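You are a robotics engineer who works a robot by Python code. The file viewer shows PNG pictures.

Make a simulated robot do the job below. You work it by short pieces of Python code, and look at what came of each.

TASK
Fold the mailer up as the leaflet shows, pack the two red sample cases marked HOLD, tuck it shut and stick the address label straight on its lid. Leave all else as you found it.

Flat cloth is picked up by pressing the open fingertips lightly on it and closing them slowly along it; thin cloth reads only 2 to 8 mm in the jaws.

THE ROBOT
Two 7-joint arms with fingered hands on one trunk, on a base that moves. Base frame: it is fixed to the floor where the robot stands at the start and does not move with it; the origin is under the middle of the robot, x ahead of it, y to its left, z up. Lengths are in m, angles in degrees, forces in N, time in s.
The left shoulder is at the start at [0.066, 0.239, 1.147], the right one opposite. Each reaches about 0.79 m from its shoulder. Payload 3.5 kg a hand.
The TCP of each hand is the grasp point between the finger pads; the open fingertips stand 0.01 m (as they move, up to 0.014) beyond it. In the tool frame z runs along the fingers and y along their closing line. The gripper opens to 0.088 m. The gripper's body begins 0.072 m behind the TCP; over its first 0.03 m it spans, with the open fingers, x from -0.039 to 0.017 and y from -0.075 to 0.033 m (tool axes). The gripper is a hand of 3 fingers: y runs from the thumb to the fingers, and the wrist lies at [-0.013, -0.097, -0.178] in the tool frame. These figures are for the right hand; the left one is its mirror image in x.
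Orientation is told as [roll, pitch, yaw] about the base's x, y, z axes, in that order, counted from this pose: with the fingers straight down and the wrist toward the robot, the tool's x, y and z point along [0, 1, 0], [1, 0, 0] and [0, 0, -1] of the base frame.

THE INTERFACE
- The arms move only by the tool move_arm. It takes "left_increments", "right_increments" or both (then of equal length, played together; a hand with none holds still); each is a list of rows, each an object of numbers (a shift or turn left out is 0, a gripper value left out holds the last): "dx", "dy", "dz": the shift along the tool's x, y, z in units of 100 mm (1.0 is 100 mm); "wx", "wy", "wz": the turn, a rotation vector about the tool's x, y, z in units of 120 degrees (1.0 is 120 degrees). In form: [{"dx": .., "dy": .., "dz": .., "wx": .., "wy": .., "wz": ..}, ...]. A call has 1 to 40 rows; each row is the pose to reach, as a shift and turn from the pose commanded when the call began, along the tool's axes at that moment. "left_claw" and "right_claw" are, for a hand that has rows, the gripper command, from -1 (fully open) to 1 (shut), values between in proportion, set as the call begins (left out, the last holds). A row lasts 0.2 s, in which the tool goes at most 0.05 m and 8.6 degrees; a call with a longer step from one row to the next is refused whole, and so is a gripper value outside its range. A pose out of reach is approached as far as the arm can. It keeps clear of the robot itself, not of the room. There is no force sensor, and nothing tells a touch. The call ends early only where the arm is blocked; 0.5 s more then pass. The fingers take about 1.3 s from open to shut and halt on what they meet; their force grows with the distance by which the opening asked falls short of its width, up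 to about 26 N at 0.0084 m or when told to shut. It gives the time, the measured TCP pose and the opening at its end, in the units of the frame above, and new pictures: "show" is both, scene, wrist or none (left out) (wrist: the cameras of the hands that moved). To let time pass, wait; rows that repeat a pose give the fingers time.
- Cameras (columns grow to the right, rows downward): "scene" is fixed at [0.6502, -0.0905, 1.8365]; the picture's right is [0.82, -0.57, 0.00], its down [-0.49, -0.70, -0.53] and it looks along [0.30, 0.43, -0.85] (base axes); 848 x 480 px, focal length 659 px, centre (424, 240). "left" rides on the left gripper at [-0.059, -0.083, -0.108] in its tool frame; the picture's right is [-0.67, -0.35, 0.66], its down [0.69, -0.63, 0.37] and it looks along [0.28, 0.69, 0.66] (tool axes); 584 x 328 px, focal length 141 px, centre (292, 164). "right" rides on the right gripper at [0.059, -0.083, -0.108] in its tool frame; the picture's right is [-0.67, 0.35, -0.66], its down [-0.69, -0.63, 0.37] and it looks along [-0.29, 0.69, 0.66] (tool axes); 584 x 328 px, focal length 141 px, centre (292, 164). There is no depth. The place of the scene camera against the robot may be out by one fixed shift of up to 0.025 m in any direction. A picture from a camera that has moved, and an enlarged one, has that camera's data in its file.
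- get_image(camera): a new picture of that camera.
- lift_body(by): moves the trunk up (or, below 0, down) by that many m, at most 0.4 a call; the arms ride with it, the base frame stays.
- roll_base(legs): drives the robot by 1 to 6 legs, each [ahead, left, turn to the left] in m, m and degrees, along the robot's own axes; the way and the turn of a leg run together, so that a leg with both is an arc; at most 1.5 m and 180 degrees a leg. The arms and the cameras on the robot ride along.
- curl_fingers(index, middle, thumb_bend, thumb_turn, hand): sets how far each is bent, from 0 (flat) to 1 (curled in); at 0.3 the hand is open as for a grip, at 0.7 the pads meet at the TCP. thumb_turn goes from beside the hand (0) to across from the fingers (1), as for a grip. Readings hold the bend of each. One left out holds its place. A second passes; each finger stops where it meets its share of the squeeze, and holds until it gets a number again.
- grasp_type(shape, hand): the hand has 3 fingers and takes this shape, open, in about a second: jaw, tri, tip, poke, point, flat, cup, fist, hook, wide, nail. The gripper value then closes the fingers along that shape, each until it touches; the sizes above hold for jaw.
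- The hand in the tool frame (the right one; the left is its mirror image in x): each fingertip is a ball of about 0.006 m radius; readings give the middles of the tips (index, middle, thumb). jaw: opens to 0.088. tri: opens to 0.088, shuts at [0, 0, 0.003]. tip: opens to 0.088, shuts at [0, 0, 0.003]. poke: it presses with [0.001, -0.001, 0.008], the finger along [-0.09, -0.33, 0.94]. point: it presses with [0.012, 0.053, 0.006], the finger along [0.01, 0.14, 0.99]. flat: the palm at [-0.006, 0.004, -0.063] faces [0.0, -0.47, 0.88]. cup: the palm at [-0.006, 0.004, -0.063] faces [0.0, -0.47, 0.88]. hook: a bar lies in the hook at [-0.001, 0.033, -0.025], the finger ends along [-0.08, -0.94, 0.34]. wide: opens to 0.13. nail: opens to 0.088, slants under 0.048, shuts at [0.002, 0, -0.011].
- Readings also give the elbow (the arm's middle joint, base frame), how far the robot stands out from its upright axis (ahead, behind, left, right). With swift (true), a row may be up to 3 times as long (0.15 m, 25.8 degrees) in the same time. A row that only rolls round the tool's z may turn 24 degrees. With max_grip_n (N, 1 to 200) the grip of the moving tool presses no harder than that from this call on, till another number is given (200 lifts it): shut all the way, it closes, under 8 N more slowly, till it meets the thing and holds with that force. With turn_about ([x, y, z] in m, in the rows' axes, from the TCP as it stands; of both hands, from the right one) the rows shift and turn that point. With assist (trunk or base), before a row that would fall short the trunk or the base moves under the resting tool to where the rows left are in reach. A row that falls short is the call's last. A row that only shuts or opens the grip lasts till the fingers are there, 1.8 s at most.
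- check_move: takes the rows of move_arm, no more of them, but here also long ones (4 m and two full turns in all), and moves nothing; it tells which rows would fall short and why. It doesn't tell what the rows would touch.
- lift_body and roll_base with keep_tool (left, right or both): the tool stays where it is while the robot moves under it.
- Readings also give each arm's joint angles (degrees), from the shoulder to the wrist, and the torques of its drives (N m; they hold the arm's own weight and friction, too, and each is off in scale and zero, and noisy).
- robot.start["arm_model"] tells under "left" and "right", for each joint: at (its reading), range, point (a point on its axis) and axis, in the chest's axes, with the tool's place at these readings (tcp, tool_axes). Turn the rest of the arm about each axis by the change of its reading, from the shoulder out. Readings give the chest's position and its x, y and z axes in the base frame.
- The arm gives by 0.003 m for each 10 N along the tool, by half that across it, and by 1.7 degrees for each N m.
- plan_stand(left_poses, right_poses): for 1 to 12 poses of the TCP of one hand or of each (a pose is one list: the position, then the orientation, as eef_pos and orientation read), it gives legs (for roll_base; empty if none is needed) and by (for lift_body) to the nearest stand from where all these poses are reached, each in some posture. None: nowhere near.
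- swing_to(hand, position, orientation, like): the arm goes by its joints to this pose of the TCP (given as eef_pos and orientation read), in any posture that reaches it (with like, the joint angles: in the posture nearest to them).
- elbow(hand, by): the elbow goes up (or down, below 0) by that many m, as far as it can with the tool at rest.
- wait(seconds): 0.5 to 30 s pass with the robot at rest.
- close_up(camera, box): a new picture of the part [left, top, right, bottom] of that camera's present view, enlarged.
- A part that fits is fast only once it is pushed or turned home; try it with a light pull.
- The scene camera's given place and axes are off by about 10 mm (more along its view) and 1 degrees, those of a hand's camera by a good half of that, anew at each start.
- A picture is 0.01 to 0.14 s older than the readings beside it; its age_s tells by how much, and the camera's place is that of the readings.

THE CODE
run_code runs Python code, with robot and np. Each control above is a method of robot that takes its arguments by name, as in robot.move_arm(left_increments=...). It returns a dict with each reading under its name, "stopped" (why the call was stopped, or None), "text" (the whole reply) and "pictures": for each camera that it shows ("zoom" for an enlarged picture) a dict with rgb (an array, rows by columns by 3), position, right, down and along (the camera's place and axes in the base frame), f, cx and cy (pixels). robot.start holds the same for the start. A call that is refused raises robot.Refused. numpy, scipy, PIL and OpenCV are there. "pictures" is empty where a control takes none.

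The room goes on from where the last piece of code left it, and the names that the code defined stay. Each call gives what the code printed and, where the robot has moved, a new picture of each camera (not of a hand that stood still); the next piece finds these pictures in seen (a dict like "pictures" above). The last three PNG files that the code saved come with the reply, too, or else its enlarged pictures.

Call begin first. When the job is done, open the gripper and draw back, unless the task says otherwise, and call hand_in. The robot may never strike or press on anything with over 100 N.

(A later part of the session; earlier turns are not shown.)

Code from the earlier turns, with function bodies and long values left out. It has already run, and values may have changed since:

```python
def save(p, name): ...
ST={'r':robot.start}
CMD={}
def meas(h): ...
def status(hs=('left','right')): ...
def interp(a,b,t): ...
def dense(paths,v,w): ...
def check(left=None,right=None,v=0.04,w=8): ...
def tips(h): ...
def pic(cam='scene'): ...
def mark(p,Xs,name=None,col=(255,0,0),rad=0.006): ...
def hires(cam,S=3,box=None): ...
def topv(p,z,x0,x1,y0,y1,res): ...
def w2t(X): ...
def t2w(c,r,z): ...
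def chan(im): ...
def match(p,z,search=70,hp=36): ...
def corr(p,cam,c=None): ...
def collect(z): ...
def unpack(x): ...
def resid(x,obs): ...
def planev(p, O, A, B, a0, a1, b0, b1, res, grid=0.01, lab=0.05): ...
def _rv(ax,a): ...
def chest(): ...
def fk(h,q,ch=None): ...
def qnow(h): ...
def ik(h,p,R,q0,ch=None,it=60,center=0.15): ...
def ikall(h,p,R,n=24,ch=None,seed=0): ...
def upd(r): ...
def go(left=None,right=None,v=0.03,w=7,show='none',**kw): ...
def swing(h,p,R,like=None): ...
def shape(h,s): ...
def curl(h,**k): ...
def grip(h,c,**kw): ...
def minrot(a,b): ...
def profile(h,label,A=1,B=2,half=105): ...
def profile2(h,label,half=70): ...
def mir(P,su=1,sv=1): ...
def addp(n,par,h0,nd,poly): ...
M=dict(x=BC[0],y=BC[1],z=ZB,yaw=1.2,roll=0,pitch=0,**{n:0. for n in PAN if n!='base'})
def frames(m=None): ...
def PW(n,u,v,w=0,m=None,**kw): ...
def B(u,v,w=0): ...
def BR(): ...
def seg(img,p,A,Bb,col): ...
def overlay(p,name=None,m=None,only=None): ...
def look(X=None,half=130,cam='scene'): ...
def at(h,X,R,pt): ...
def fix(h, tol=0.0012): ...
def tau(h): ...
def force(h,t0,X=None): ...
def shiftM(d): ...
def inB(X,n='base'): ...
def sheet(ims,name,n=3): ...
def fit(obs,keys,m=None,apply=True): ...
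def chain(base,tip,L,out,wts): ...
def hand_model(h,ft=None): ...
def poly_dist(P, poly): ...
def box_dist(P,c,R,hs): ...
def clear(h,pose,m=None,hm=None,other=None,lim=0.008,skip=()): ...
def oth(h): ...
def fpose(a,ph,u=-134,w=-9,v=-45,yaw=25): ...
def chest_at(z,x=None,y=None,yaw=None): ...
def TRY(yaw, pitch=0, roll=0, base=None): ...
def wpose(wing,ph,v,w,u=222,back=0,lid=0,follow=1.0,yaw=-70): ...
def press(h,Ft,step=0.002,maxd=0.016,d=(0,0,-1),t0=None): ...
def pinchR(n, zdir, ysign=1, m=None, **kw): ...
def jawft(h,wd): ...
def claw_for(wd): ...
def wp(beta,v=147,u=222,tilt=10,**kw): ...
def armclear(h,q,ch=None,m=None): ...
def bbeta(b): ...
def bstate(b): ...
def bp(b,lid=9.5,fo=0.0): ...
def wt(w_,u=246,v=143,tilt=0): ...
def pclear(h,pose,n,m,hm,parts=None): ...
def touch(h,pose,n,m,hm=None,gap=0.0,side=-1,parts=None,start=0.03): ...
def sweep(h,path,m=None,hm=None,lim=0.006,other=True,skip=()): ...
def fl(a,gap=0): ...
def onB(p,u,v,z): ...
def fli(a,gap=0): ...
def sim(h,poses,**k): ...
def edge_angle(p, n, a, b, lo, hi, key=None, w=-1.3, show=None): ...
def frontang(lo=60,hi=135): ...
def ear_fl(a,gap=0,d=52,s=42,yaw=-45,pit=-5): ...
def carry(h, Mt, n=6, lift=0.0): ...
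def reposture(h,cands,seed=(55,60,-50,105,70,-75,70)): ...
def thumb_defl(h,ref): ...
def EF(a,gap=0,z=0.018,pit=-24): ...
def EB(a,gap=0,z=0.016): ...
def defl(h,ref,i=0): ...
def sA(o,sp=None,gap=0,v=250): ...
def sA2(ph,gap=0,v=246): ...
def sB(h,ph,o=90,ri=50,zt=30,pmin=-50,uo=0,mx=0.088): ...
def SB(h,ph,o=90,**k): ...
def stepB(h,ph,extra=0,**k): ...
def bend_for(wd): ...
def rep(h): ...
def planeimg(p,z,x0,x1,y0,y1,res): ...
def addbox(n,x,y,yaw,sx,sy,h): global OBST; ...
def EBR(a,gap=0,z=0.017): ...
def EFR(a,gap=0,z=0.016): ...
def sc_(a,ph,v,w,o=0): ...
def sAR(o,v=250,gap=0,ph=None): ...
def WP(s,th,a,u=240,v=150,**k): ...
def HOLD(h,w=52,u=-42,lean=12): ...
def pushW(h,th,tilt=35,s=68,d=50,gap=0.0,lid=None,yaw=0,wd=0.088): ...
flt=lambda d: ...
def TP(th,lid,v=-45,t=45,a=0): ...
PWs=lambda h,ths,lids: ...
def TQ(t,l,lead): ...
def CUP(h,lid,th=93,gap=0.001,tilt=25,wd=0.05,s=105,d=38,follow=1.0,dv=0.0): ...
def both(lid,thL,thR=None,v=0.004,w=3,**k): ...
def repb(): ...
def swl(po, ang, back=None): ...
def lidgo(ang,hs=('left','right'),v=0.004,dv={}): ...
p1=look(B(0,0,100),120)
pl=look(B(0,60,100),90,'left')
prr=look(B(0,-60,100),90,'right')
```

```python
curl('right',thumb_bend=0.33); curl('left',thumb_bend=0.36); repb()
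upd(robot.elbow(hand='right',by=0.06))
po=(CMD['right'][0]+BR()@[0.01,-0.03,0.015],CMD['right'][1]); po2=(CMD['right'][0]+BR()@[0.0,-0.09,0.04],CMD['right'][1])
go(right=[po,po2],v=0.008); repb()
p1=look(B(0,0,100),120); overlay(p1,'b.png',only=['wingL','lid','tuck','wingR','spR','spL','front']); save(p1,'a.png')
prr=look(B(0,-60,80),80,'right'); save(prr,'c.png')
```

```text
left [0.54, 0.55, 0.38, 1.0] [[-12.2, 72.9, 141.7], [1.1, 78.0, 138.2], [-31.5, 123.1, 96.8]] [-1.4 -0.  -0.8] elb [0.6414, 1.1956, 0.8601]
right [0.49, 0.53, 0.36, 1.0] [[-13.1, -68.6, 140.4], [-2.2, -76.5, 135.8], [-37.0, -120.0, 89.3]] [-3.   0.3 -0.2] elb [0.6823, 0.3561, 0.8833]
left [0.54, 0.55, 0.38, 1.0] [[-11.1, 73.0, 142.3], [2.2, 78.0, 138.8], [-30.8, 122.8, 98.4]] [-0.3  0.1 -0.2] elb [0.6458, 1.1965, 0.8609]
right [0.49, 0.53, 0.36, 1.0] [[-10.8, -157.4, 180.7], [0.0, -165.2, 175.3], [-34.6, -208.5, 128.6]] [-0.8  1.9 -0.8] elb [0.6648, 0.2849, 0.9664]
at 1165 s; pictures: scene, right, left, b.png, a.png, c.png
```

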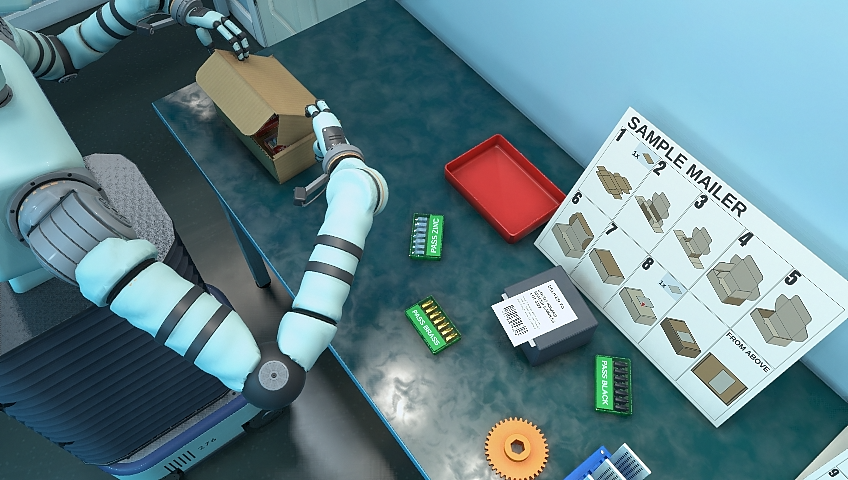

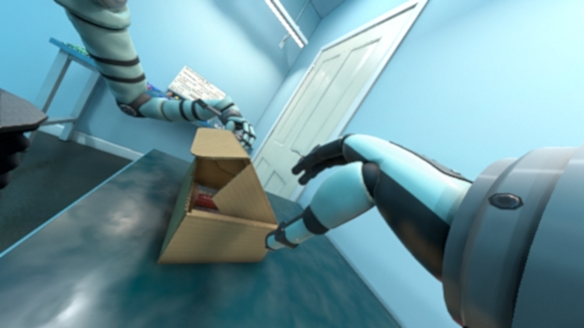

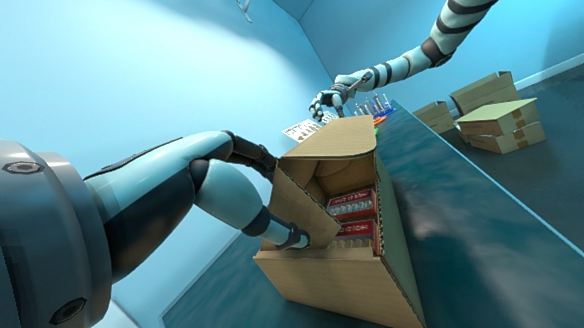

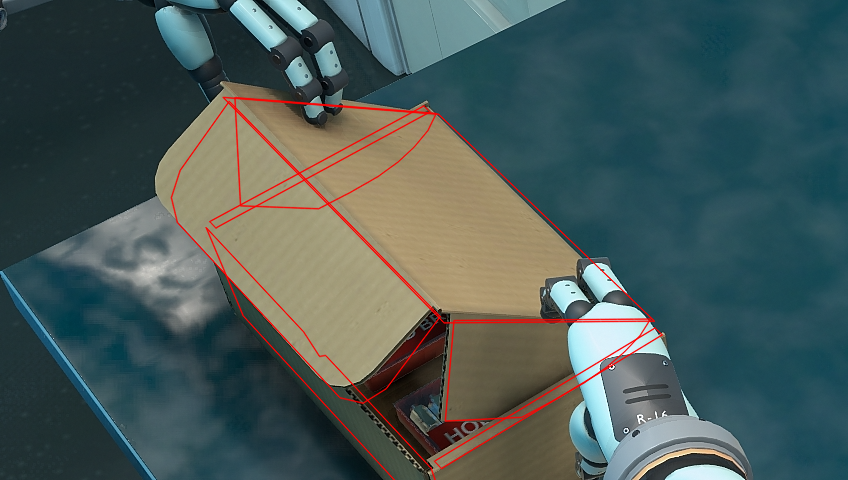

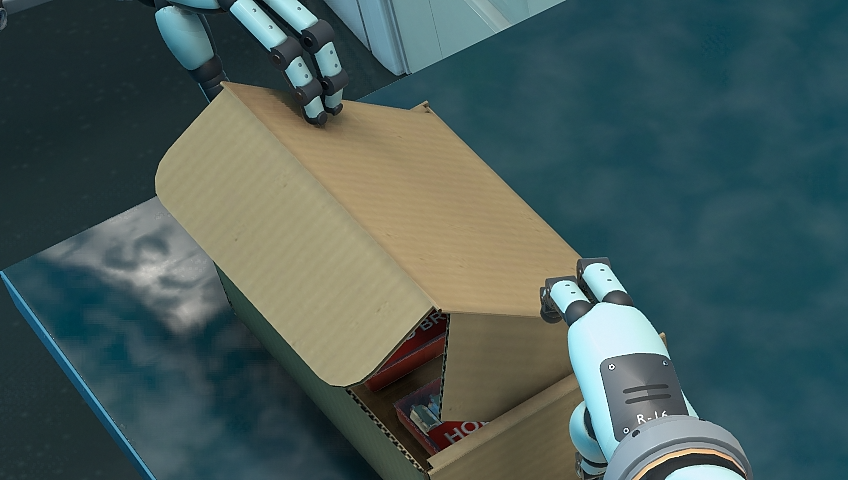

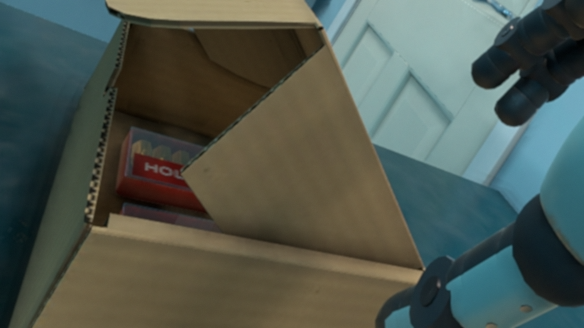

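```python
obs=[(p1,'lid',(292,105,-2.0),(223,83)),(p1,'lid',(292,-105,-2.0),(440,311)),(p1,'tuck',(359,80,-2.0),(156,192)),(p1,'tuck',(359,-80,-2.0),(331,386)),(p1,'back',(147.3,112.7,-1.3),(426,102)),(p1,'wingR',(263,-169,-1.3),(442,420)),(p1,'front',(-147.5,-112.7,-1.3),(428,471)),
(prr,'wingR',(263,-169,-1.3),(183,173)),(prr,'lid',(292,-105,-2.0),(321,27)),(prr,'front',(-147.5,-112.7,-1.3),(87,222)),(prr,'front',(-147.5,112.7,-1.3),(126,22)),(prr,'outR',(75.5,-189.5,-2.6),(424,273))]
fit(obs,['x','y','yaw','back','front','lid','tuck'],m=dict(M,wingL=89,wingR=89)); M.update(wingL=89,wingR=89)
print(inB(tips('left'),'lid').tolist())
def tipr(lid,th):
    m=dict(M,lid=lid,tuck=th); return inB(PW('tuck',359,0,-2.6,m=m)),inB(PW('tuck',359,0,0,m=m))
print('front top inner',inB(PW('front',-147.5,0,0)))
for lid in (54,58,62,66,70):
    print(lid,[ (th,tipr(lid,th)[0][[0,2]].tolist()) for th in (95,100,105,110)])
```

```text
{'x': 0.9271, 'y': 0.8047, 'yaw': 4.2, 'back': 79.9, 'front': 100.4, 'lid': 61.9, 'tuck': 61.8} res mm [  0.7   1.    2.5   0.1   1.5   5.7  -4.6  -3.    1.5   4.9   0.6   0.9  -0.1   0.5   0.7  -1.9   2.1  -0.7   3.4  -2.    3.9 -11.5  -2.7   1.7]
[[256.1, 73.2, -5.9], [243.5, 78.3, -11.4], [244.6, 123.1, 40.9]]
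front top inner [-60.3  -0.   71.1]
54 [(95, [-58.7, 125.9]), (100, [-54.2, 122.2]), (105, [-49.5, 118.8]), (110, [-44.4, 115.9])]
58 [(95, [-62.2, 115.6]), (100, [-57.5, 112.2]), (105, [-52.5, 109.2]), (110, [-47.2, 106.6])]
62 [(95, [-64.9, 105.1]), (100, [-60.0, 102.0]), (105, [-54.8, 99.3]), (110, [-49.4, 97.1])]
66 [(95, [-66.9, 94.4]), (100, [-61.8, 91.7]), (105, [-56.4, 89.4]), (110, [-50.8, 87.6])]
70 [(95, [-68.2, 83.6]), (100, [-62.9, 81.2]), (105, [-57.3, 79.3]), (110, [-51.7, 77.9])]
at 1165 s; pictures: none, as the robot has not moved
```

```python
M.update(x=0.943,y=0.8062,yaw=4.4,back=89.6,front=88.3,lid=54,tuck=68)
pl=corr(hires('left',3,box=(230,90,470,328)),'left'); prr=corr(hires('right',4,box=(140,110,320,280)),'right')
L=['wingL','wingR','lid','tuck','outL','outR','front','back']
save(pl,'a.png'); save(prr,'b.png'); a=overlay(pl,only=L); b=overlay(prr,only=L); print(a.shape,b.shape); sheet([a[:680],b[:680]],'c.png',2)
```

```text
(714, 720, 3) (680, 720, 3)
at 1165 s; pictures: a.png, b.png, c.png
```

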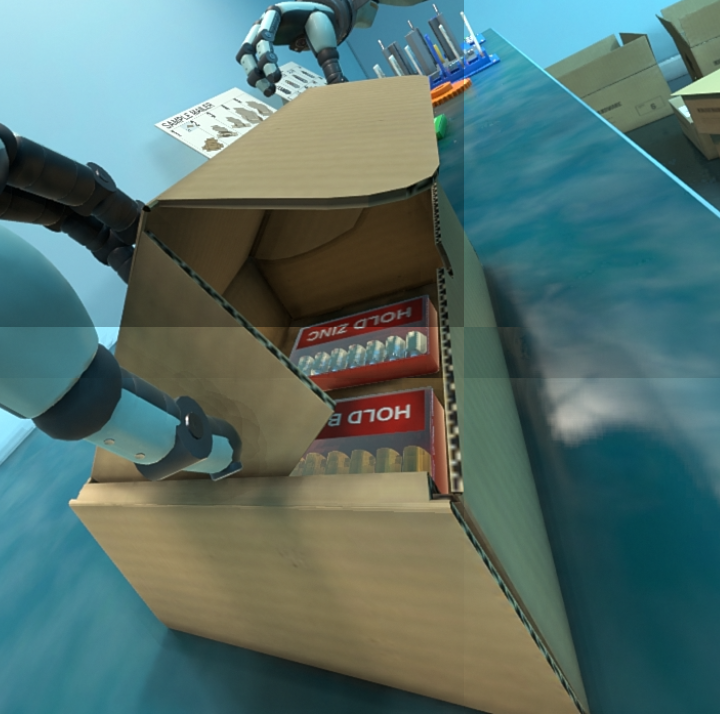

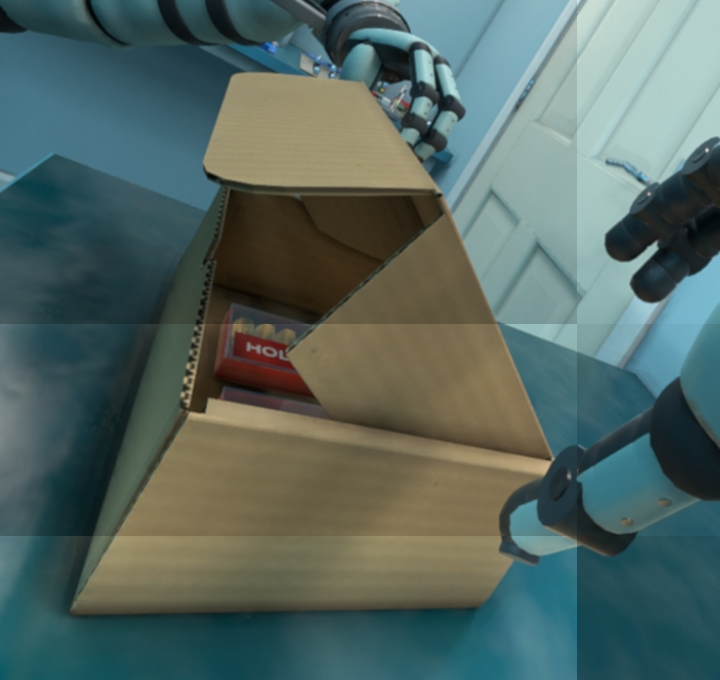

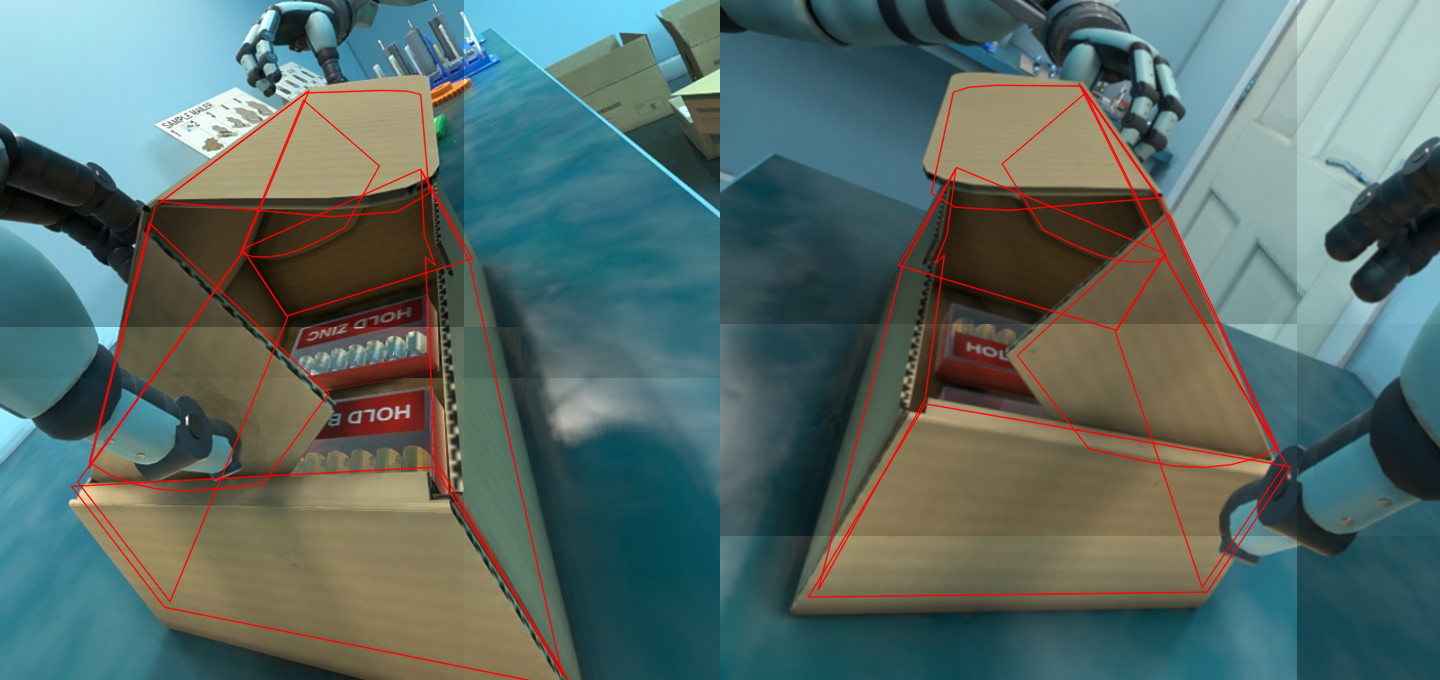

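```python
obs=[(p1,'lid',(292,105,-2.0),(223,83)),(p1,'lid',(292,-105,-2.0),(440,311)),(p1,'tuck',(359,80,-2.0),(156,192)),(p1,'tuck',(359,-80,-2.0),(331,386)),(p1,'back',(147.3,112.7,-1.3),(426,102)),(p1,'wingR',(263,-169,-1.3),(442,420)),(p1,'front',(-147.5,-112.7,-1.3),(428,471)),
(pl,'outL',(75.5,189.5,-2.6),(70,503)),(pl,'outL',(-75.5,189.5,-2.6),(452,501)),(pl,'outL',(75.5,115,-2.6),(168,627)),(pl,'front',(-147.5,112.7,-1.3),(457,492)),(pl,'lid',(292,105,-1.3),(146,208)),(pl,'wingL',(263,169,-1.3),(334,405)),(pl,'tuck',(359,80,-1.3),(437,176)),
(prr,'outR',(-75.5,-189.5,-2.6),(188,413)),(prr,'outR',(-75.5,-115,-2.6),(71,613)),(prr,'outR',(75.5,-115,-2.6),(480,606)),(prr,'outR',(75.5,-189.5,-2.6),(552,461)),(prr,'wingR',(263,-169,-1.3),(289,352)),(prr,'lid',(292,-105,-1.3),(440,194)),(prr,'tuck',(359,-80,-1.3),(204,168)),(prr,'front',(-147.5,-112.7,-1.3),(185,408))]
fit(obs,['x','y','yaw','back','front','lid','tuck'])
print(inB(tips('left'),'lid').tolist())
print('front top inner',inB(PW('front',-147.5,0,0)),'hinge',inB(PW('lid',147.3,0,0)))
for lid in (54,58,62,66,70):
    print(lid,[ (th,tipr(lid,th)[0][[0,2]].tolist()) for th in (95,100,105,110)])
```

```text
{'x': 0.9381, 'y': 0.8087, 'yaw': 4.3, 'back': 87.2, 'front': 90.0, 'lid': 56.1, 'tuck': 63.7} res mm [-0.8  0.8  1.2 -0.6  2.7  7.2 -3.5 -2.1  0.9  1.3  0.8 -0.5 -3.4 -1.2 -0.3 -2.3  1.1 -2.6 -0.5 -1.3 -1.  -5.1  0.2 -0.8 -1.2 -0.7 -0.4 -2.  -0.3 -3.9 -1.2
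 -4.4 -1.2 -5.8  5.   1.9  1.3 -0.8 -0.2 -0.1  0.6 -0.3  1.9 -5.4]
[[256.9, 70.0, -6.6], [244.1, 75.1, -11.8], [246.5, 119.9, 40.5]]
front top inner [-73.4  -0.   72.4] hinge [77.4  0.  71.5]
54 [(95, [-73.6, 108.2]), (100, [-68.7, 105.0]), (105, [-63.5, 102.3]), (110, [-58.1, 100.0])]
58 [(95, [-75.7, 97.6]), (100, [-70.6, 94.7]), (105, [-65.3, 92.4]), (110, [-59.7, 90.5])]
62 [(95, [-77.1, 86.8]), (100, [-71.8, 84.3]), (105, [-66.3, 82.3]), (110, [-60.7, 80.8])]
66 [(95, [-77.8, 75.9]), (100, [-72.3, 73.8]), (105, [-66.7, 72.2]), (110, [-61.0, 71.1])]
70 [(95, [-77.7, 65.1]), (100, [-72.1, 63.4]), (105, [-66.4, 62.2]), (110, [-60.6, 61.5])]
at 1165 s; pictures: none, as the robot has not moved
```

```python
h='right'; hmc=hand_model(h,jawft(h,0.0))
def pushT(lid,th,yw=45,pt=-40,t=40,v=-15,gap=0.0):
    m=dict(M,lid=lid,tuck=th); R=TRY(yw,pt)
    return touch(h,(PW('tuck',292+t,v,-11.6,m=m),R),'tuck',m,hmc,gap=gap,start=0.008),m
status()
for yw,pt in ((30,-40),(45,-35),(60,-35),(45,-20),(20,-25)):
    st=((56,60,0.02),(56,64,0),(56,85,0),(57,106,0),(64,106,0),(71,104,0))
    P=[pushT(l,t,yw,pt,gap=g) for l,t,g in st]
    w0=(B(-90,-130,185),interp(CMD[h],P[0][0],0.6)[1])
    print(yw,pt,[inB(p[0][0]).tolist() for p in P[1:]]); mg,Q=sim(h,[w0]+[p[0] for p in P])
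    print('  ',sweep(h,[w0,P[0][0]],hm=hmc,lim=0.012),clear(h,P[-1][0],P[-1][1],hmc,oth('left'),lim=0.008),clear(h,P[2][0],P[2][1],hmc,lim=0.004))
```

```text
left pos [0.9209 0.8971 0.9342] ori [-16.5, -39.4, -54.9] w 0.0555 err mm [-0.3  0.1 -0.2] deg [-0.4  0.1 -0.1] 
   q [24.5, 38.2, -2.5, 122.2, 109.1, -67.2, -4.2] elbow [0.6458, 1.1965, 0.8609]
right pos [0.9379 0.6256 0.968 ] ori [18.4, -41.9, 60.4] w 0.0606 err mm [-0.8  1.9 -0.8] deg [-0.2 -0.   0.2] 
   q [30.2, 63.7, -12.3, 113.3, 142.9, -52.7, -30.1] elbow [0.6648, 0.2849, 0.9664]
30 -40 [[-78.8, -15.0, 151.0], [-75.5, -15.0, 138.9], [-69.2, -15.0, 125.1], [-76.1, -15.0, 107.1], [-80.5, -15.0, 88.9]]
right worst margin -99 at pose 1 [ 28.  53. -20. 144.  46. -65.  59.] end [ 26.  27. -49. 144.   6. -76.  61.]
   {'middleTip>tuck': (10.1, 1), 'thumbTip>tuck': (9.8, 1)} {'thumbTip>front': 6.4, 'middle>lid': 4.8, 'indexTip>tuck': 7.7, 'middle>tuck': -1.9, 'middleTip>tuck': 0.8} {'middle>tuck': 2.0, 'middleTip>tuck': -0.0}
45 -35 [[-79.1, -15.0, 151.6], [-76.3, -15.0, 139.6], [-70.2, -15.0, 125.4], [-76.1, -15.0, 107.1], [-80.5, -15.0, 88.9]]
right worst margin -50 at pose 1 [ 42.  52. -31. 144.  52. -66.  58.] end [ 33.  38. -44. 143.  30. -66.  52.]
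   {'middleTip>tuck': (9.2, 1), 'thumbTip>tuck': (10.0, 1)} {'thumbTip>front': 6.5, 'middle>lid': 2.4, 'middle>tuck': -3.1, 'middleTip>tuck': -0.2} {'middle>tuck': 1.9, 'middleTip>tuck': -0.0}
60 -35 [[-79.1, -15.0, 151.6], [-76.4, -15.0, 139.6], [-70.2, -15.0, 125.4], [-76.1, -15.0, 107.1], [-80.5, -15.0, 88.9]]
right worst margin 1 at pose 1 [ 46.  61. -34. 143.  66. -44.  36.] end [ 39.  47. -43. 137.  48. -46.  32.]
   {'middleTip>tuck': (9.2, 1), 'thumbTip>tuck': (9.7, 1)} {'thumbTip>front': 6.1, 'middle>lid': 3.1, 'middle>tuck': -1.9, 'middleTip>tuck': -0.3} {'middle>tuck': 2.2, 'middleTip>tuck': -0.0}
45 -20 [[-79.8, -15.0, 153.0], [-77.2, -15.0, 140.4], [-70.6, -15.0, 125.6], [-76.1, -15.0, 107.1], [-80.5, -15.0, 88.9]]
right worst margin -28 at pose 1 [ 54.  73. -34. 144.  71. -54.  56.] end [ 58.  46. -55. 141.  49. -81.  74.]
   {'middleTip>tuck': (7.6, 1), 'middle>tuck': (10.0, 1), 'thumbTip>tuck': (11.4, 1)} {'thumbTip>front': 8.0, 'middle>lid': -5.0, 'middle>tuck': -6.4, 'middleTip>tuck': -0.5} {'middle>tuck': 0.8, 'middleTip>tuck': 0.0}
20 -25 [[-79.2, -15.0, 151.9], [-76.0, -15.0, 139.3], [-70.6, -15.0, 125.6], [-76.1, -15.0, 107.1], [-80.5, -15.0, 88.9]]
right worst margin -100 at pose 1 [ 48.  59. -30. 144.  58. -87.  85.] end [  55.   31.  -62.  143.   39. -121.  106.]
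   {'middleTip>tuck': (8.9, 1), 'indexTip>tuck': (11.1, 1), 'middle>tuck': (11.4, 1), 'thumbTip>tuck': (11.4, 1)} {'middle>lid': -3.7, 'index>tuck': 6.1, 'indexTip>tuck': 6.0, 'middle>tuck': -5.5, 'middleTip>tuck': 1.3} {'indexTip>tuck': 3.6, 'middle>tuck': 0.6, 'middleTip>tuck': 0.0}
at 1165 s; pictures: none, as the robot has not moved
```

```python
curl('left',thumb_bend=0.22)
upd(robot.roll_base(legs=[[-0.09,0,0]],keep_tool='both')); status(); repb(); print(ST['r']['robot x, y, heading'])
for yw,pt,v in ((45,-42,-15),(60,-42,-30),(35,-48,-15)):
    st=((56,60,0.02),(56,64,0),(56,85,0),(57,106,0),(64,106,0),(70,104,0))
    P=[pushT(l,t,yw,pt,gap=g,v=v,t=38) for l,t,g in st]
    w0=(B(-90,-130,185),interp(CMD[h],P[0][0],0.6)[1])
    print(yw,pt); mg,Q=sim(h,[w0]+[p[0] for p in P]); print(np.round(Q[1]),armclear(h,Q[-1]))
    print('  ',sweep(h,[w0,P[0][0]],hm=hmc,lim=0.012),clear(h,P[-1][0],P[-1][1],hmc,oth('left'),lim=0.008),clear(h,P[2][0],P[2][1],hmc,lim=0.004))
```

```text
left pos [0.922  0.8967 0.9328] ori [-16.5, -39.4, -54.9] w 0.0649 err mm [ 0.8 -0.3 -1.6] deg [-0.4  0.1 -0.1] 
   q [38.3, 35.0, -5.3, 101.2, 113.6, -70.7, -12.1] elbow [0.6194, 1.1678, 0.8779]
right pos [0.9387 0.6248 0.9679] ori [18.5, -41.9, 60.4] w 0.0606 err mm [-0.   1.1 -0.9] deg [-0.1  0.1  0.3] 
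   q [46.5, 55.0, -19.2, 91.0, 145.0, -63.6, -31.3] elbow [0.6426, 0.3323, 0.9626]
left [0.53, 0.55, 0.26, 1.0] [[-4.0, 69.5, 140.8], [7.9, 74.6, 137.4], [-26.2, 129.0, 91.7]] [ 0.8 -0.3 -1.6] elb [0.6194, 1.1678, 0.8779]
right [0.49, 0.53, 0.36, 1.0] [[-5.2, -161.2, 180.6], [5.6, -168.9, 175.2], [-28.9, -212.3, 128.5]] [-0.   1.1 -0.9] elb [0.6426, 0.3323, 0.9626]
[0.3804, 0.7774, 0.5]
45 -42
right worst margin 12 at pose 1 [ 44.  49. -30. 132.  53. -47.  39.] end [ 37.  37. -37. 126.  33. -45.  37.]
[ 45.  39. -34. 131.  42. -57.  45.] ('box', 78, [0.62, 0.4, 0.87])
   {'middleTip>tuck': (9.8, 1), 'thumbTip>tuck': (9.3, 1)} {'middle>lid': 4.8, 'middle>tuck': -1.1, 'middleTip>tuck': 0.1} {'middle>tuck': 2.4, 'middleTip>tuck': 0.0}
60 -42
right worst margin 20 at pose 1 [ 46.  55. -30. 124.  86. -36.   4.] end [ 42.  47. -38. 119.  71. -29.   1.]
[ 48.  49. -34. 124.  72. -38.  14.] ('box', 76, [0.63, 0.36, 0.91])
   {'middleTip>tuck': (9.8, 1), 'thumbTip>tuck': (9.0, 1)} {'middle>lid': 4.8, 'middle>tuck': -0.4, 'middleTip>tuck': -0.0} {'middle>tuck': 2.6, 'middleTip>tuck': -0.0}
35 -48
right worst margin 9 at pose 1 [ 36.  38. -26. 135.  38. -55.  44.] end [ 28.  27. -35. 128.  13. -47.  42.]
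[ 36.  26. -32. 134.  25. -63.  46.] ('box', 91, [0.57, 0.43, 0.83])
   {'thumbTip>tuck': (9.0, 1), 'middleTip>tuck': (10.7, 1)} {'middle>lid': 7.5, 'middle>tuck': -0.0, 'middleTip>tuck': 0.4} {'middle>tuck': 2.7, 'middleTip>tuck': -0.0, 'thumbTip>tuck': 3.7}
at 1169 s; pictures: scene, left
```

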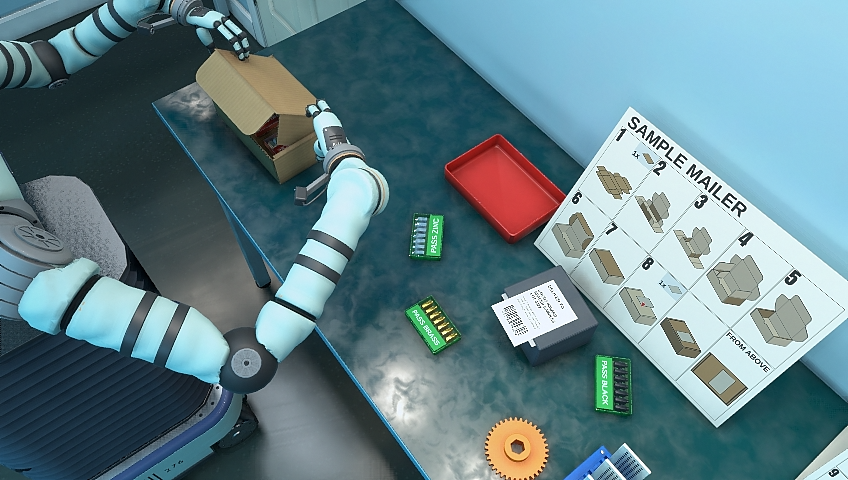

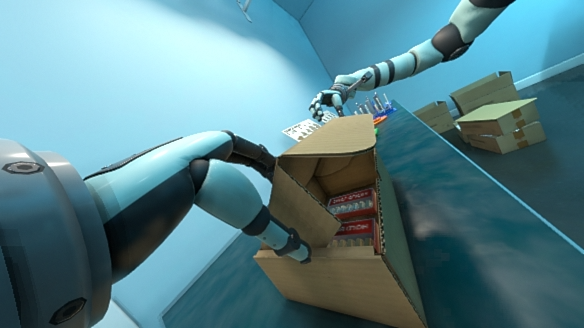

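```python
shape('right','jaw'); grip('right',1.0,max_grip_n=15)
hmc=hand_model(h); PT=lambda l,t,g=0,tt=38:pushT(l,t,48,-50,t=tt,v=-20,gap=g)[0]
P0=PT(56,60,0.02); w0=(B(-90,-130,185),interp(CMD[h],P0,0.6)[1])
P=[PT(56,64),PT(56,76),PT(56,88),PT(56.5,100)]
print(sweep(h,[w0,P0],lim=0.008)); mg,Q=sim(h,[w0,P0]+P+[PT(57,106),PT(70,104)]); print(check(right=[w0,P0]+P+[PT(57,106),PT(70,104)]))
go(right=[w0,P0],v=0.02,w=5); fix(h)
go(right=P,v=0.004); rep(h); rep('left')
m=dict(M,lid=56.5,tuck=100)
pl=look(B(-60,60,95),75,'left'); overlay(pl,'a.png',m,only=['tuck','front','lid']); save(pl,'c.png')
p1=look(B(0,0,100),120); overlay(p1,'b.png',m,only=['lid','tuck','wingR','spR','spL','front'])
```

```text
{'thumbTip>tuck': (8.0, 1)}
right worst margin 14 at pose 1 [ 37.  46. -26. 130.  55. -37.  25.] end [ 30.  34. -33. 123.  38. -30.  18.]
every row is in reach
right fingertips at the last pose, as now bent (base frame): [[0.862, 0.787, 0.898], [0.87, 0.779, 0.896], [0.862, 0.781, 0.894]]
[0.72, 0.71, 0.72, 1.0] 0.0001 [[-72.7, -18.4, 129.5], [-62.7, -23.5, 132.5], [-69.0, -22.1, 132.7]] [-1.1 -1.   1.1]
[0.54, 0.55, 0.25, 1.0] 0.064 [[-4.4, 70.4, 142.7], [8.1, 75.2, 139.3], [-26.1, 129.6, 93.6]] [0.9 0.3 0.3]
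at 1181 s; pictures: scene, right, a.png, c.png, b.png
```

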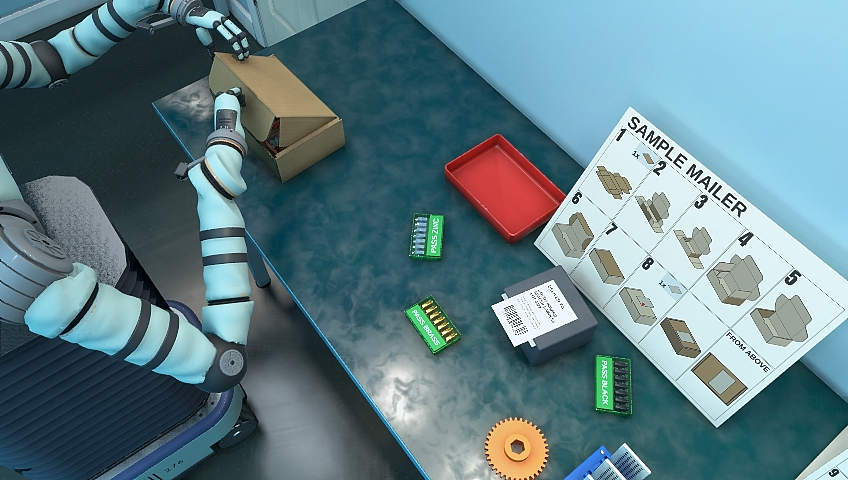

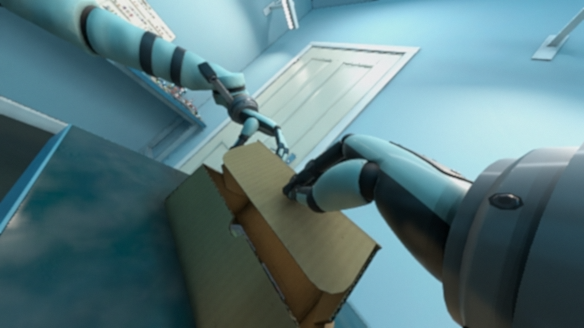

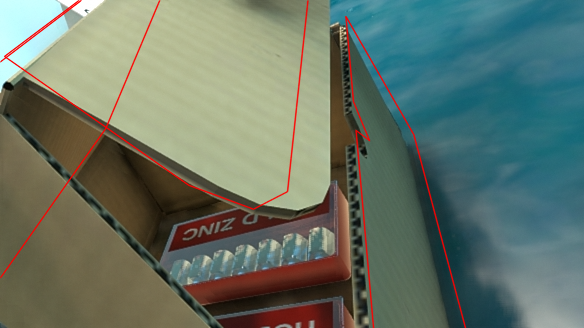

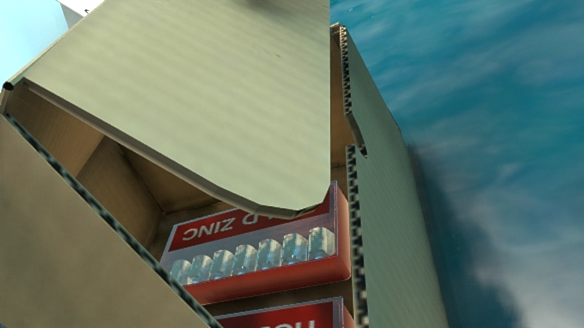

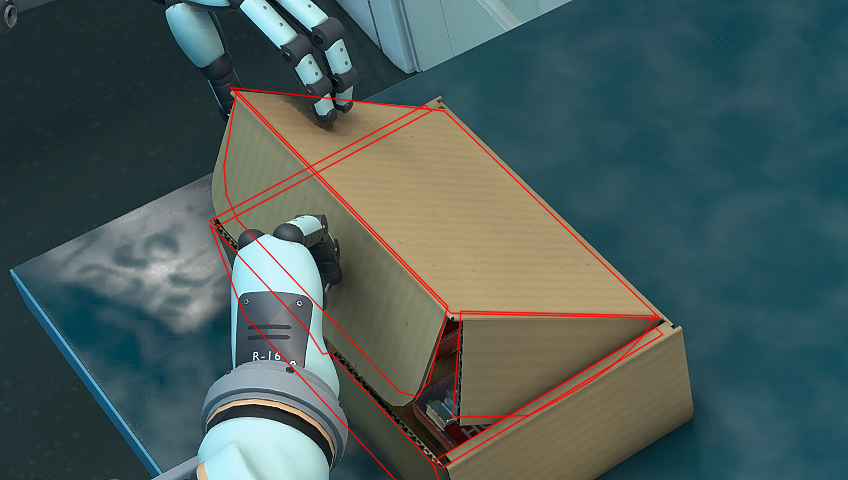

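```python
obs=[(pl,'tuck',(359,80,-2.6),(330,185)),(pl,'tuck',(359,80,-2.6),(359,-80,-2.6),(330,10)),(pl,'front',(-147.5,11,-1.3),(353,147)),(pl,'front',(-147.5,-112.7,-1.3),(343,27)),(pl,'front',(-147.5,11,-1.3),(-147.5,112,-1.3),(362,320)),(pl,'lid',(292,105,-1.3),(8,87)),
(p1,'tuck',(359,-80,-2.0),(390,404)),(p1,'lid',(292,-105,-1.3),(450,318)),(p1,'front',(-147.5,-112.7,-1.3),(443,463)),(p1,'wingR',(263,-169,-1.3),(460,425)),(p1,'lid',(292,105,-2),(232,89)),(p1,'back',(147.3,112.7,-1.3),(439,98)),(p1,'outR',(75.5,-189.5,-2.6),(682,329)),(p1,'outR',(75.5,-115,-2.6),(693,417))]
fit(obs,['x','y','z','yaw','lid','tuck','back'],m=dict(M,lid=58,tuck=93),apply=False)
fit(obs[:6],['x','z','yaw','lid','tuck'],m=dict(M,lid=58,tuck=93),apply=False)
fit(obs[6:],['x','y','yaw','lid','tuck','back'],m=dict(M,lid=58,tuck=93),apply=False)
```

```text
{'x': 0.9432, 'y': 0.8105, 'z': 0.8027, 'yaw': 4.6, 'lid': 55.7, 'tuck': 92.9, 'back': 89.5} res mm [ 0.   1.1  0.6 -1.6 -1.1 -1.8 -0.4 -0.4  0.3 -0.1 -1.3 -2.   1.8 -0.  -0.7  0.5 -0.4 -0.8  0.1  2.   0.5  3.1 -2.2 -0.2 -0.9  0.4]
{'x': 0.9427, 'z': 0.8014, 'yaw': 4.3, 'lid': 58.1, 'tuck': 89.8} res mm [-0.2 -0.3  0.3 -0.5 -0.9  0.1 -0.3  0.7 -0.3  1.6]
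{'x': 0.944, 'y': 0.8086, 'yaw': 4.3, 'lid': 55.2, 'tuck': 94.5, 'back': 90.5} res mm [-0.2 -1.7  0.9  0.5 -0.3 -0.5 -0.8 -0.4 -0.1  1.7  1.3  2.  -1.  -1.   0.3 -0.2]
at 1181 s; pictures: none, as the robot has not moved
```

```python
M.update(x=0.9433,y=0.809,yaw=4.4,back=90,front=89.5,lid=56,tuck=92.5)
print(inB(tips('right'),'tuck').tolist(),inB(tips('left'),'lid').tolist())
def mvt(dl,dt,left=True):
    m1=dict(M,lid=M['lid']+dl,tuck=M['tuck']+dt); a={}
    R0_,t0=frames()['tuck']; R1,t1=frames(m1)['tuck']; X=tips('right')[1]; d=t1+R1@R0_.T@(X-t0)-X
    a['right']=(CMD['right'][0]+d,CMD['right'][1])
    if left and dl:
        R0_,t0=frames()['lid']; R1,t1=frames(m1)['lid']; X=tips('left')[0]; d=t1+R1@R0_.T@(X-t0)-X
        a['left']=(CMD['left'][0]+d,CMD['left'][1])
    go(**a,v=0.003); M.update(m1)
mvt(0,12); mvt(4,0); rep('right'); rep('left')
pl=look(B(-60,60,90),75,'left'); overlay(pl,'a.png',only=['tuck','front','lid'])
p1=look(B(-30,-40,90),80); overlay(p1,'b.png',only=['lid','tuck','wingR','spR','spL','front']); save(p1,'c.png')
```

```text
[[329.0, -18.1, -16.0], [321.2, -23.2, -9.0], [324.3, -21.9, -14.5]] [[256.2, 70.5, -12.3], [244.0, 75.3, -16.5], [246.7, 129.8, 40.4]]
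[0.72, 0.71, 0.72, 1.0] 0.0001 [[-76.3, -19.9, 114.6], [-65.9, -24.2, 118.1], [-72.6, -23.6, 117.8]] [-0.4 -2.6  0. ]
[0.54, 0.55, 0.24, 1.0] 0.064 [[-15.2, 70.6, 135.8], [-2.7, 75.5, 132.5], [-36.9, 129.9, 86.8]] [-0.1  0.3 -0.5]
at 1183 s; pictures: scene, right, left, a.png, b.png, c.png
```

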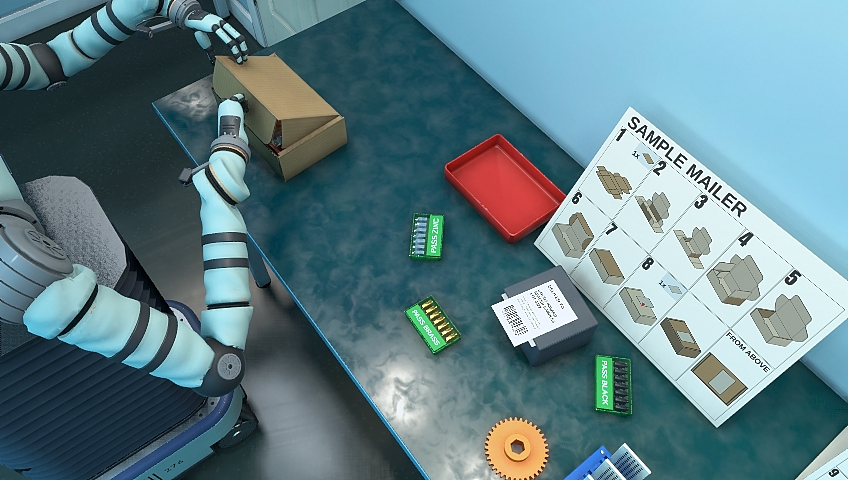

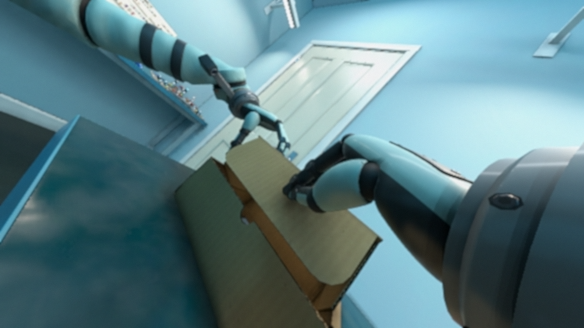

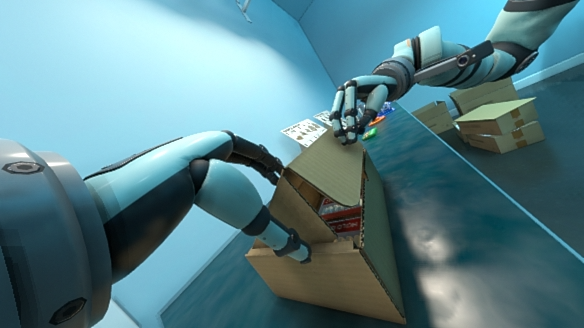

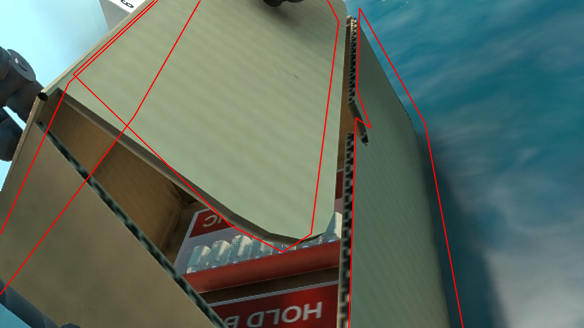

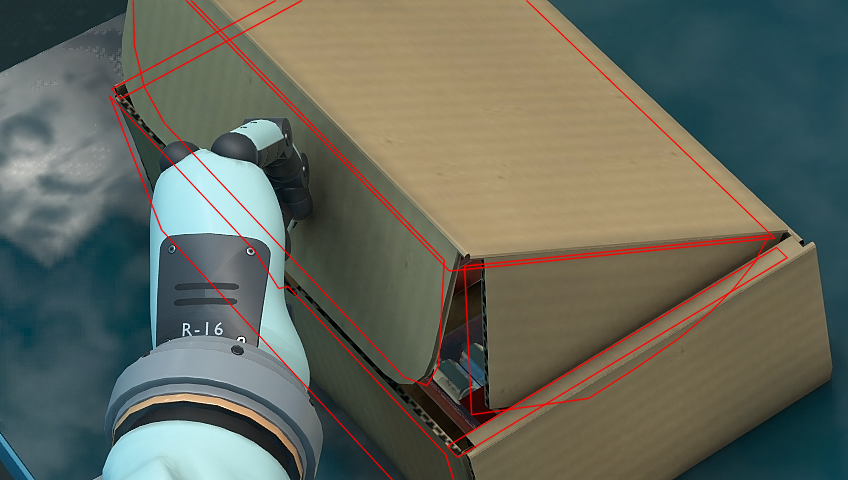

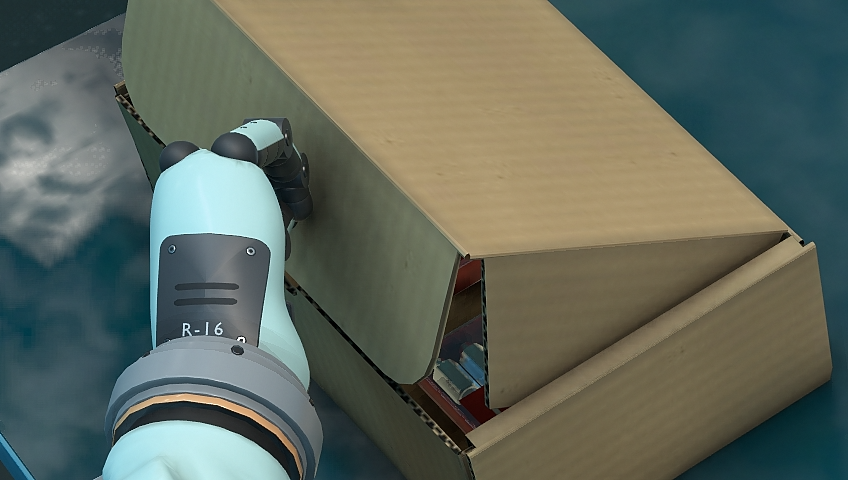

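```python
def refit(pl,p1,L,S,keys=('x','y','z','yaw','lid','tuck','back')):
    fit(L+S,list(keys),apply=False)
    fit(S,['x','y','yaw','lid','tuck'])
L=[(pl,'tuck',(359,80,-2.6),(324,234)),(pl,'tuck',(359,80,-2.6),(359,-80,-2.6),(343,60)),(pl,'front',(-147.5,11,-1.3),(350,135)),(pl,'front',(-147.5,-112.7,-1.3),(352,18)),(pl,'front',(-147.5,11,-1.3),(-147.5,112,-1.3),(344,320)),(pl,'lid',(292,105,-1.3),(43,96))]
S=[(p1,'tuck',(359,-80,-2.0),(398,382)),(p1,'lid',(292,-105,-1.3),(467,257)),(p1,'front',(-147.5,-112.7,-1.3),(460,452)),(p1,'wingR',(263,-169,-1.3),(488,408)),(p1,'front',(-147.5,112.7,-1.3),(117,96)),(p1,'back',(147.3,-112.7,-1.3),(803,243)),(p1,'outR',(75.5,-189.5,-2.6),(814,245)),(p1,'outR',(75.5,-115,-2.6),(831,380))]
refit(pl,p1,L,S)
print(inB(tips('right'),'tuck').tolist(),inB(tips('left'),'lid').tolist(),tipr(M['lid'],M['tuck']))
```

```text
{'x': 0.9488, 'y': 0.8113, 'z': 0.8021, 'yaw': 5.0, 'lid': 59.3, 'tuck': 98.7, 'back': 90.1} res mm [ 0.3 -1.   0.9 -0.5 -0.9  0.1  0.9 -0.7  1.3  1.  -0.1 -1.9  0.4  0.8 -0.2 -0.2  0.3  0.4  0.5  0.6 -0.9 -0.6 -1.2  0.8 -0.3  0.2]
{'x': 0.9479, 'y': 0.8082, 'yaw': 5.0, 'lid': 59.6, 'tuck': 98.3} res mm [-0.4 -1.5  0.4  0.9 -0.2 -0.1  0.6  0.7  0.2  0.2 -0.2 -0.9 -0.6  0.6  0.3  0.2]
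[[332.2, -17.8, -17.5], [325.0, -22.3, -9.2], [327.8, -21.6, -15.3]] [[260.0, 72.1, -8.4], [247.5, 76.8, -11.9], [253.4, 131.5, 44.5]] (array([-77.4,  -0. ,  84.1]), array([-75. ,   0. ,  83.1]))
at 1183 s; pictures: none, as the robot has not moved
```

```python
def rightat(t,th,lid,gap=0.0,v=-8):
    X=PW('tuck',292+t,v,-8.6-gap,tuck=th,lid=lid); p,R=meas('right'); tl=np.array(ST['r']['right_fingertips'][1])
    return (X-CMD['right'][1]@tl,CMD['right'][1])
def leftat(lid):
    R0_,t0=frames()['lid']; R1,t1=frames(dict(M,lid=lid))['lid']; X=tips('left')[0]; return (CMD['left'][0]+t1+R1@R0_.T@(X-t0)-X,CMD['left'][1])
l=M['lid']
go(right=[rightat(33,68,l,3,-22),rightat(50,68,l,4)],v=0.005); fix('right',0.0008)
go(right=[rightat(50,80,l),rightat(50,96,l)],v=0.004)
go(right=rightat(50,107,l+1.5),left=leftat(l+1.5),v=0.003); M.update(lid=l+1.5,tuck=106)
print(inB(tips('right'),'tuck').tolist(),inB(tips('left'),'lid').tolist())
pl=look(B(-60,60,90),75,'left'); overlay(pl,'a.png',only=['tuck','front','lid'])
p1=look(B(-30,-40,90),80); overlay(p1,'b.png',only=['lid','tuck','wingR','spR','spL','front']); save(p1,'c.png')
```

```text
[[347.5, -4.6, -17.8], [341.7, -9.1, -8.5], [343.5, -8.4, -14.9]] [[259.4, 74.2, -8.2], [246.9, 78.9, -11.4], [254.3, 133.6, 44.9]]
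at 1190 s; pictures: scene, right, a.png, b.png, c.png
```

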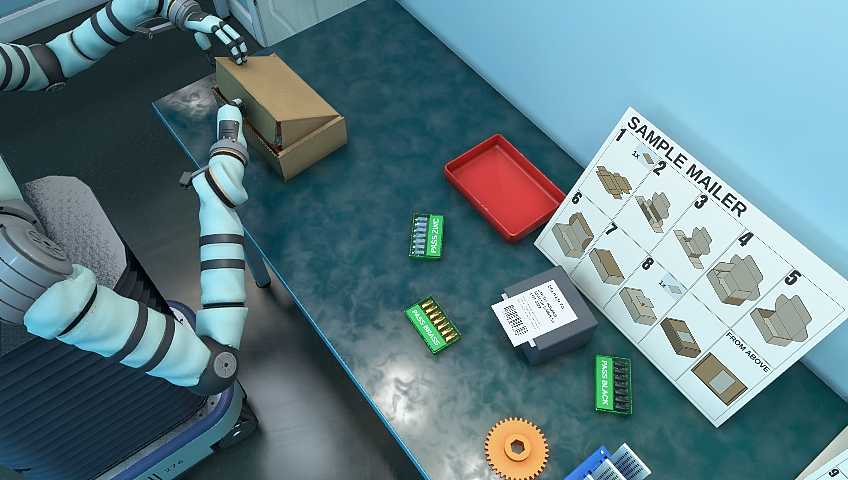

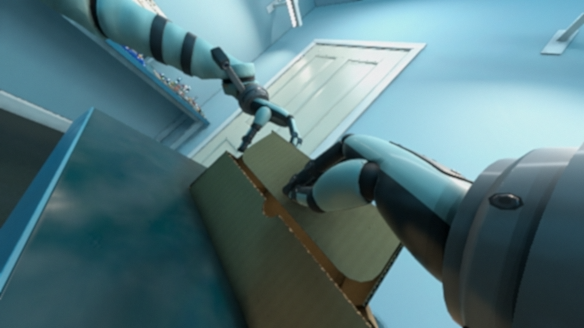

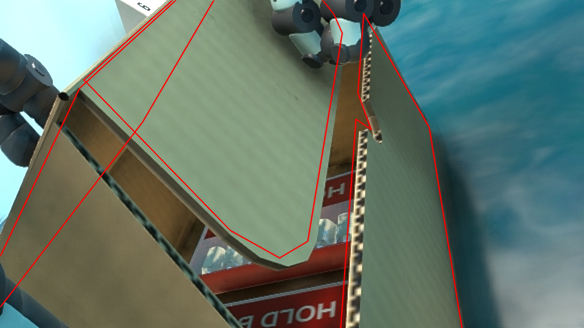

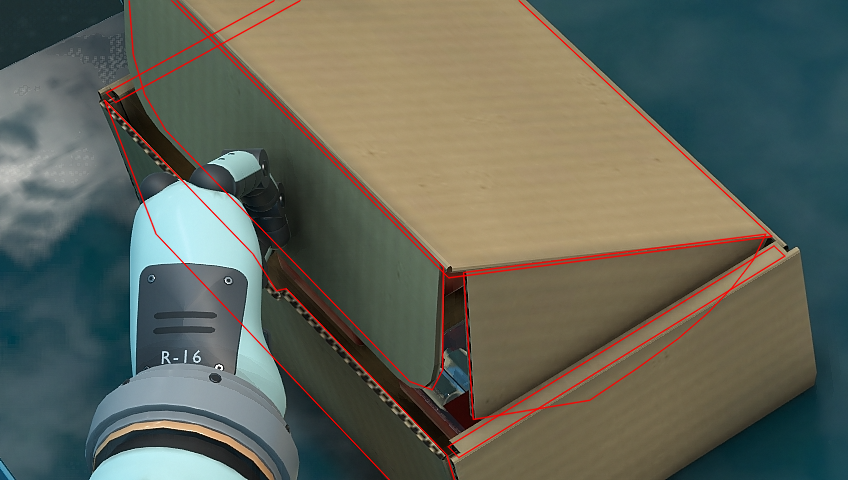

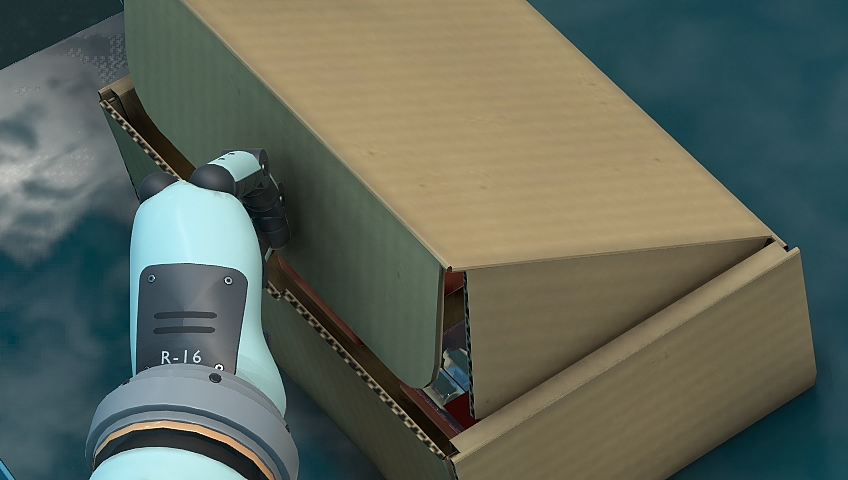

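```python
print(inB(tips('right')).tolist())
l=M['lid']
go(right=rightat(48,106,l+6),left=leftat(l+6.5),v=0.003); M.update(lid=l+6.3)
print(inB(tips('right')).tolist(),inB(tips('left')).tolist())
pl=look(B(-60,60,80),75,'left'); overlay(pl,'a.png',only=['tuck','front','lid'])
p1=look(B(-30,-40,90),80); save(p1,'c.png')
```

```text
[[-81.3, -4.6, 91.9], [-70.9, -9.1, 95.4], [-77.6, -8.4, 95.1]]
[[-83.9, -3.4, 78.9], [-73.5, -7.9, 82.4], [-80.2, -7.2, 82.1]] [[-27.2, 72.4, 122.9], [-15.5, 78.2, 119.1], [-49.2, 132.8, 73.4]]
at 1191 s; pictures: scene, right, left, a.png, c.png
```

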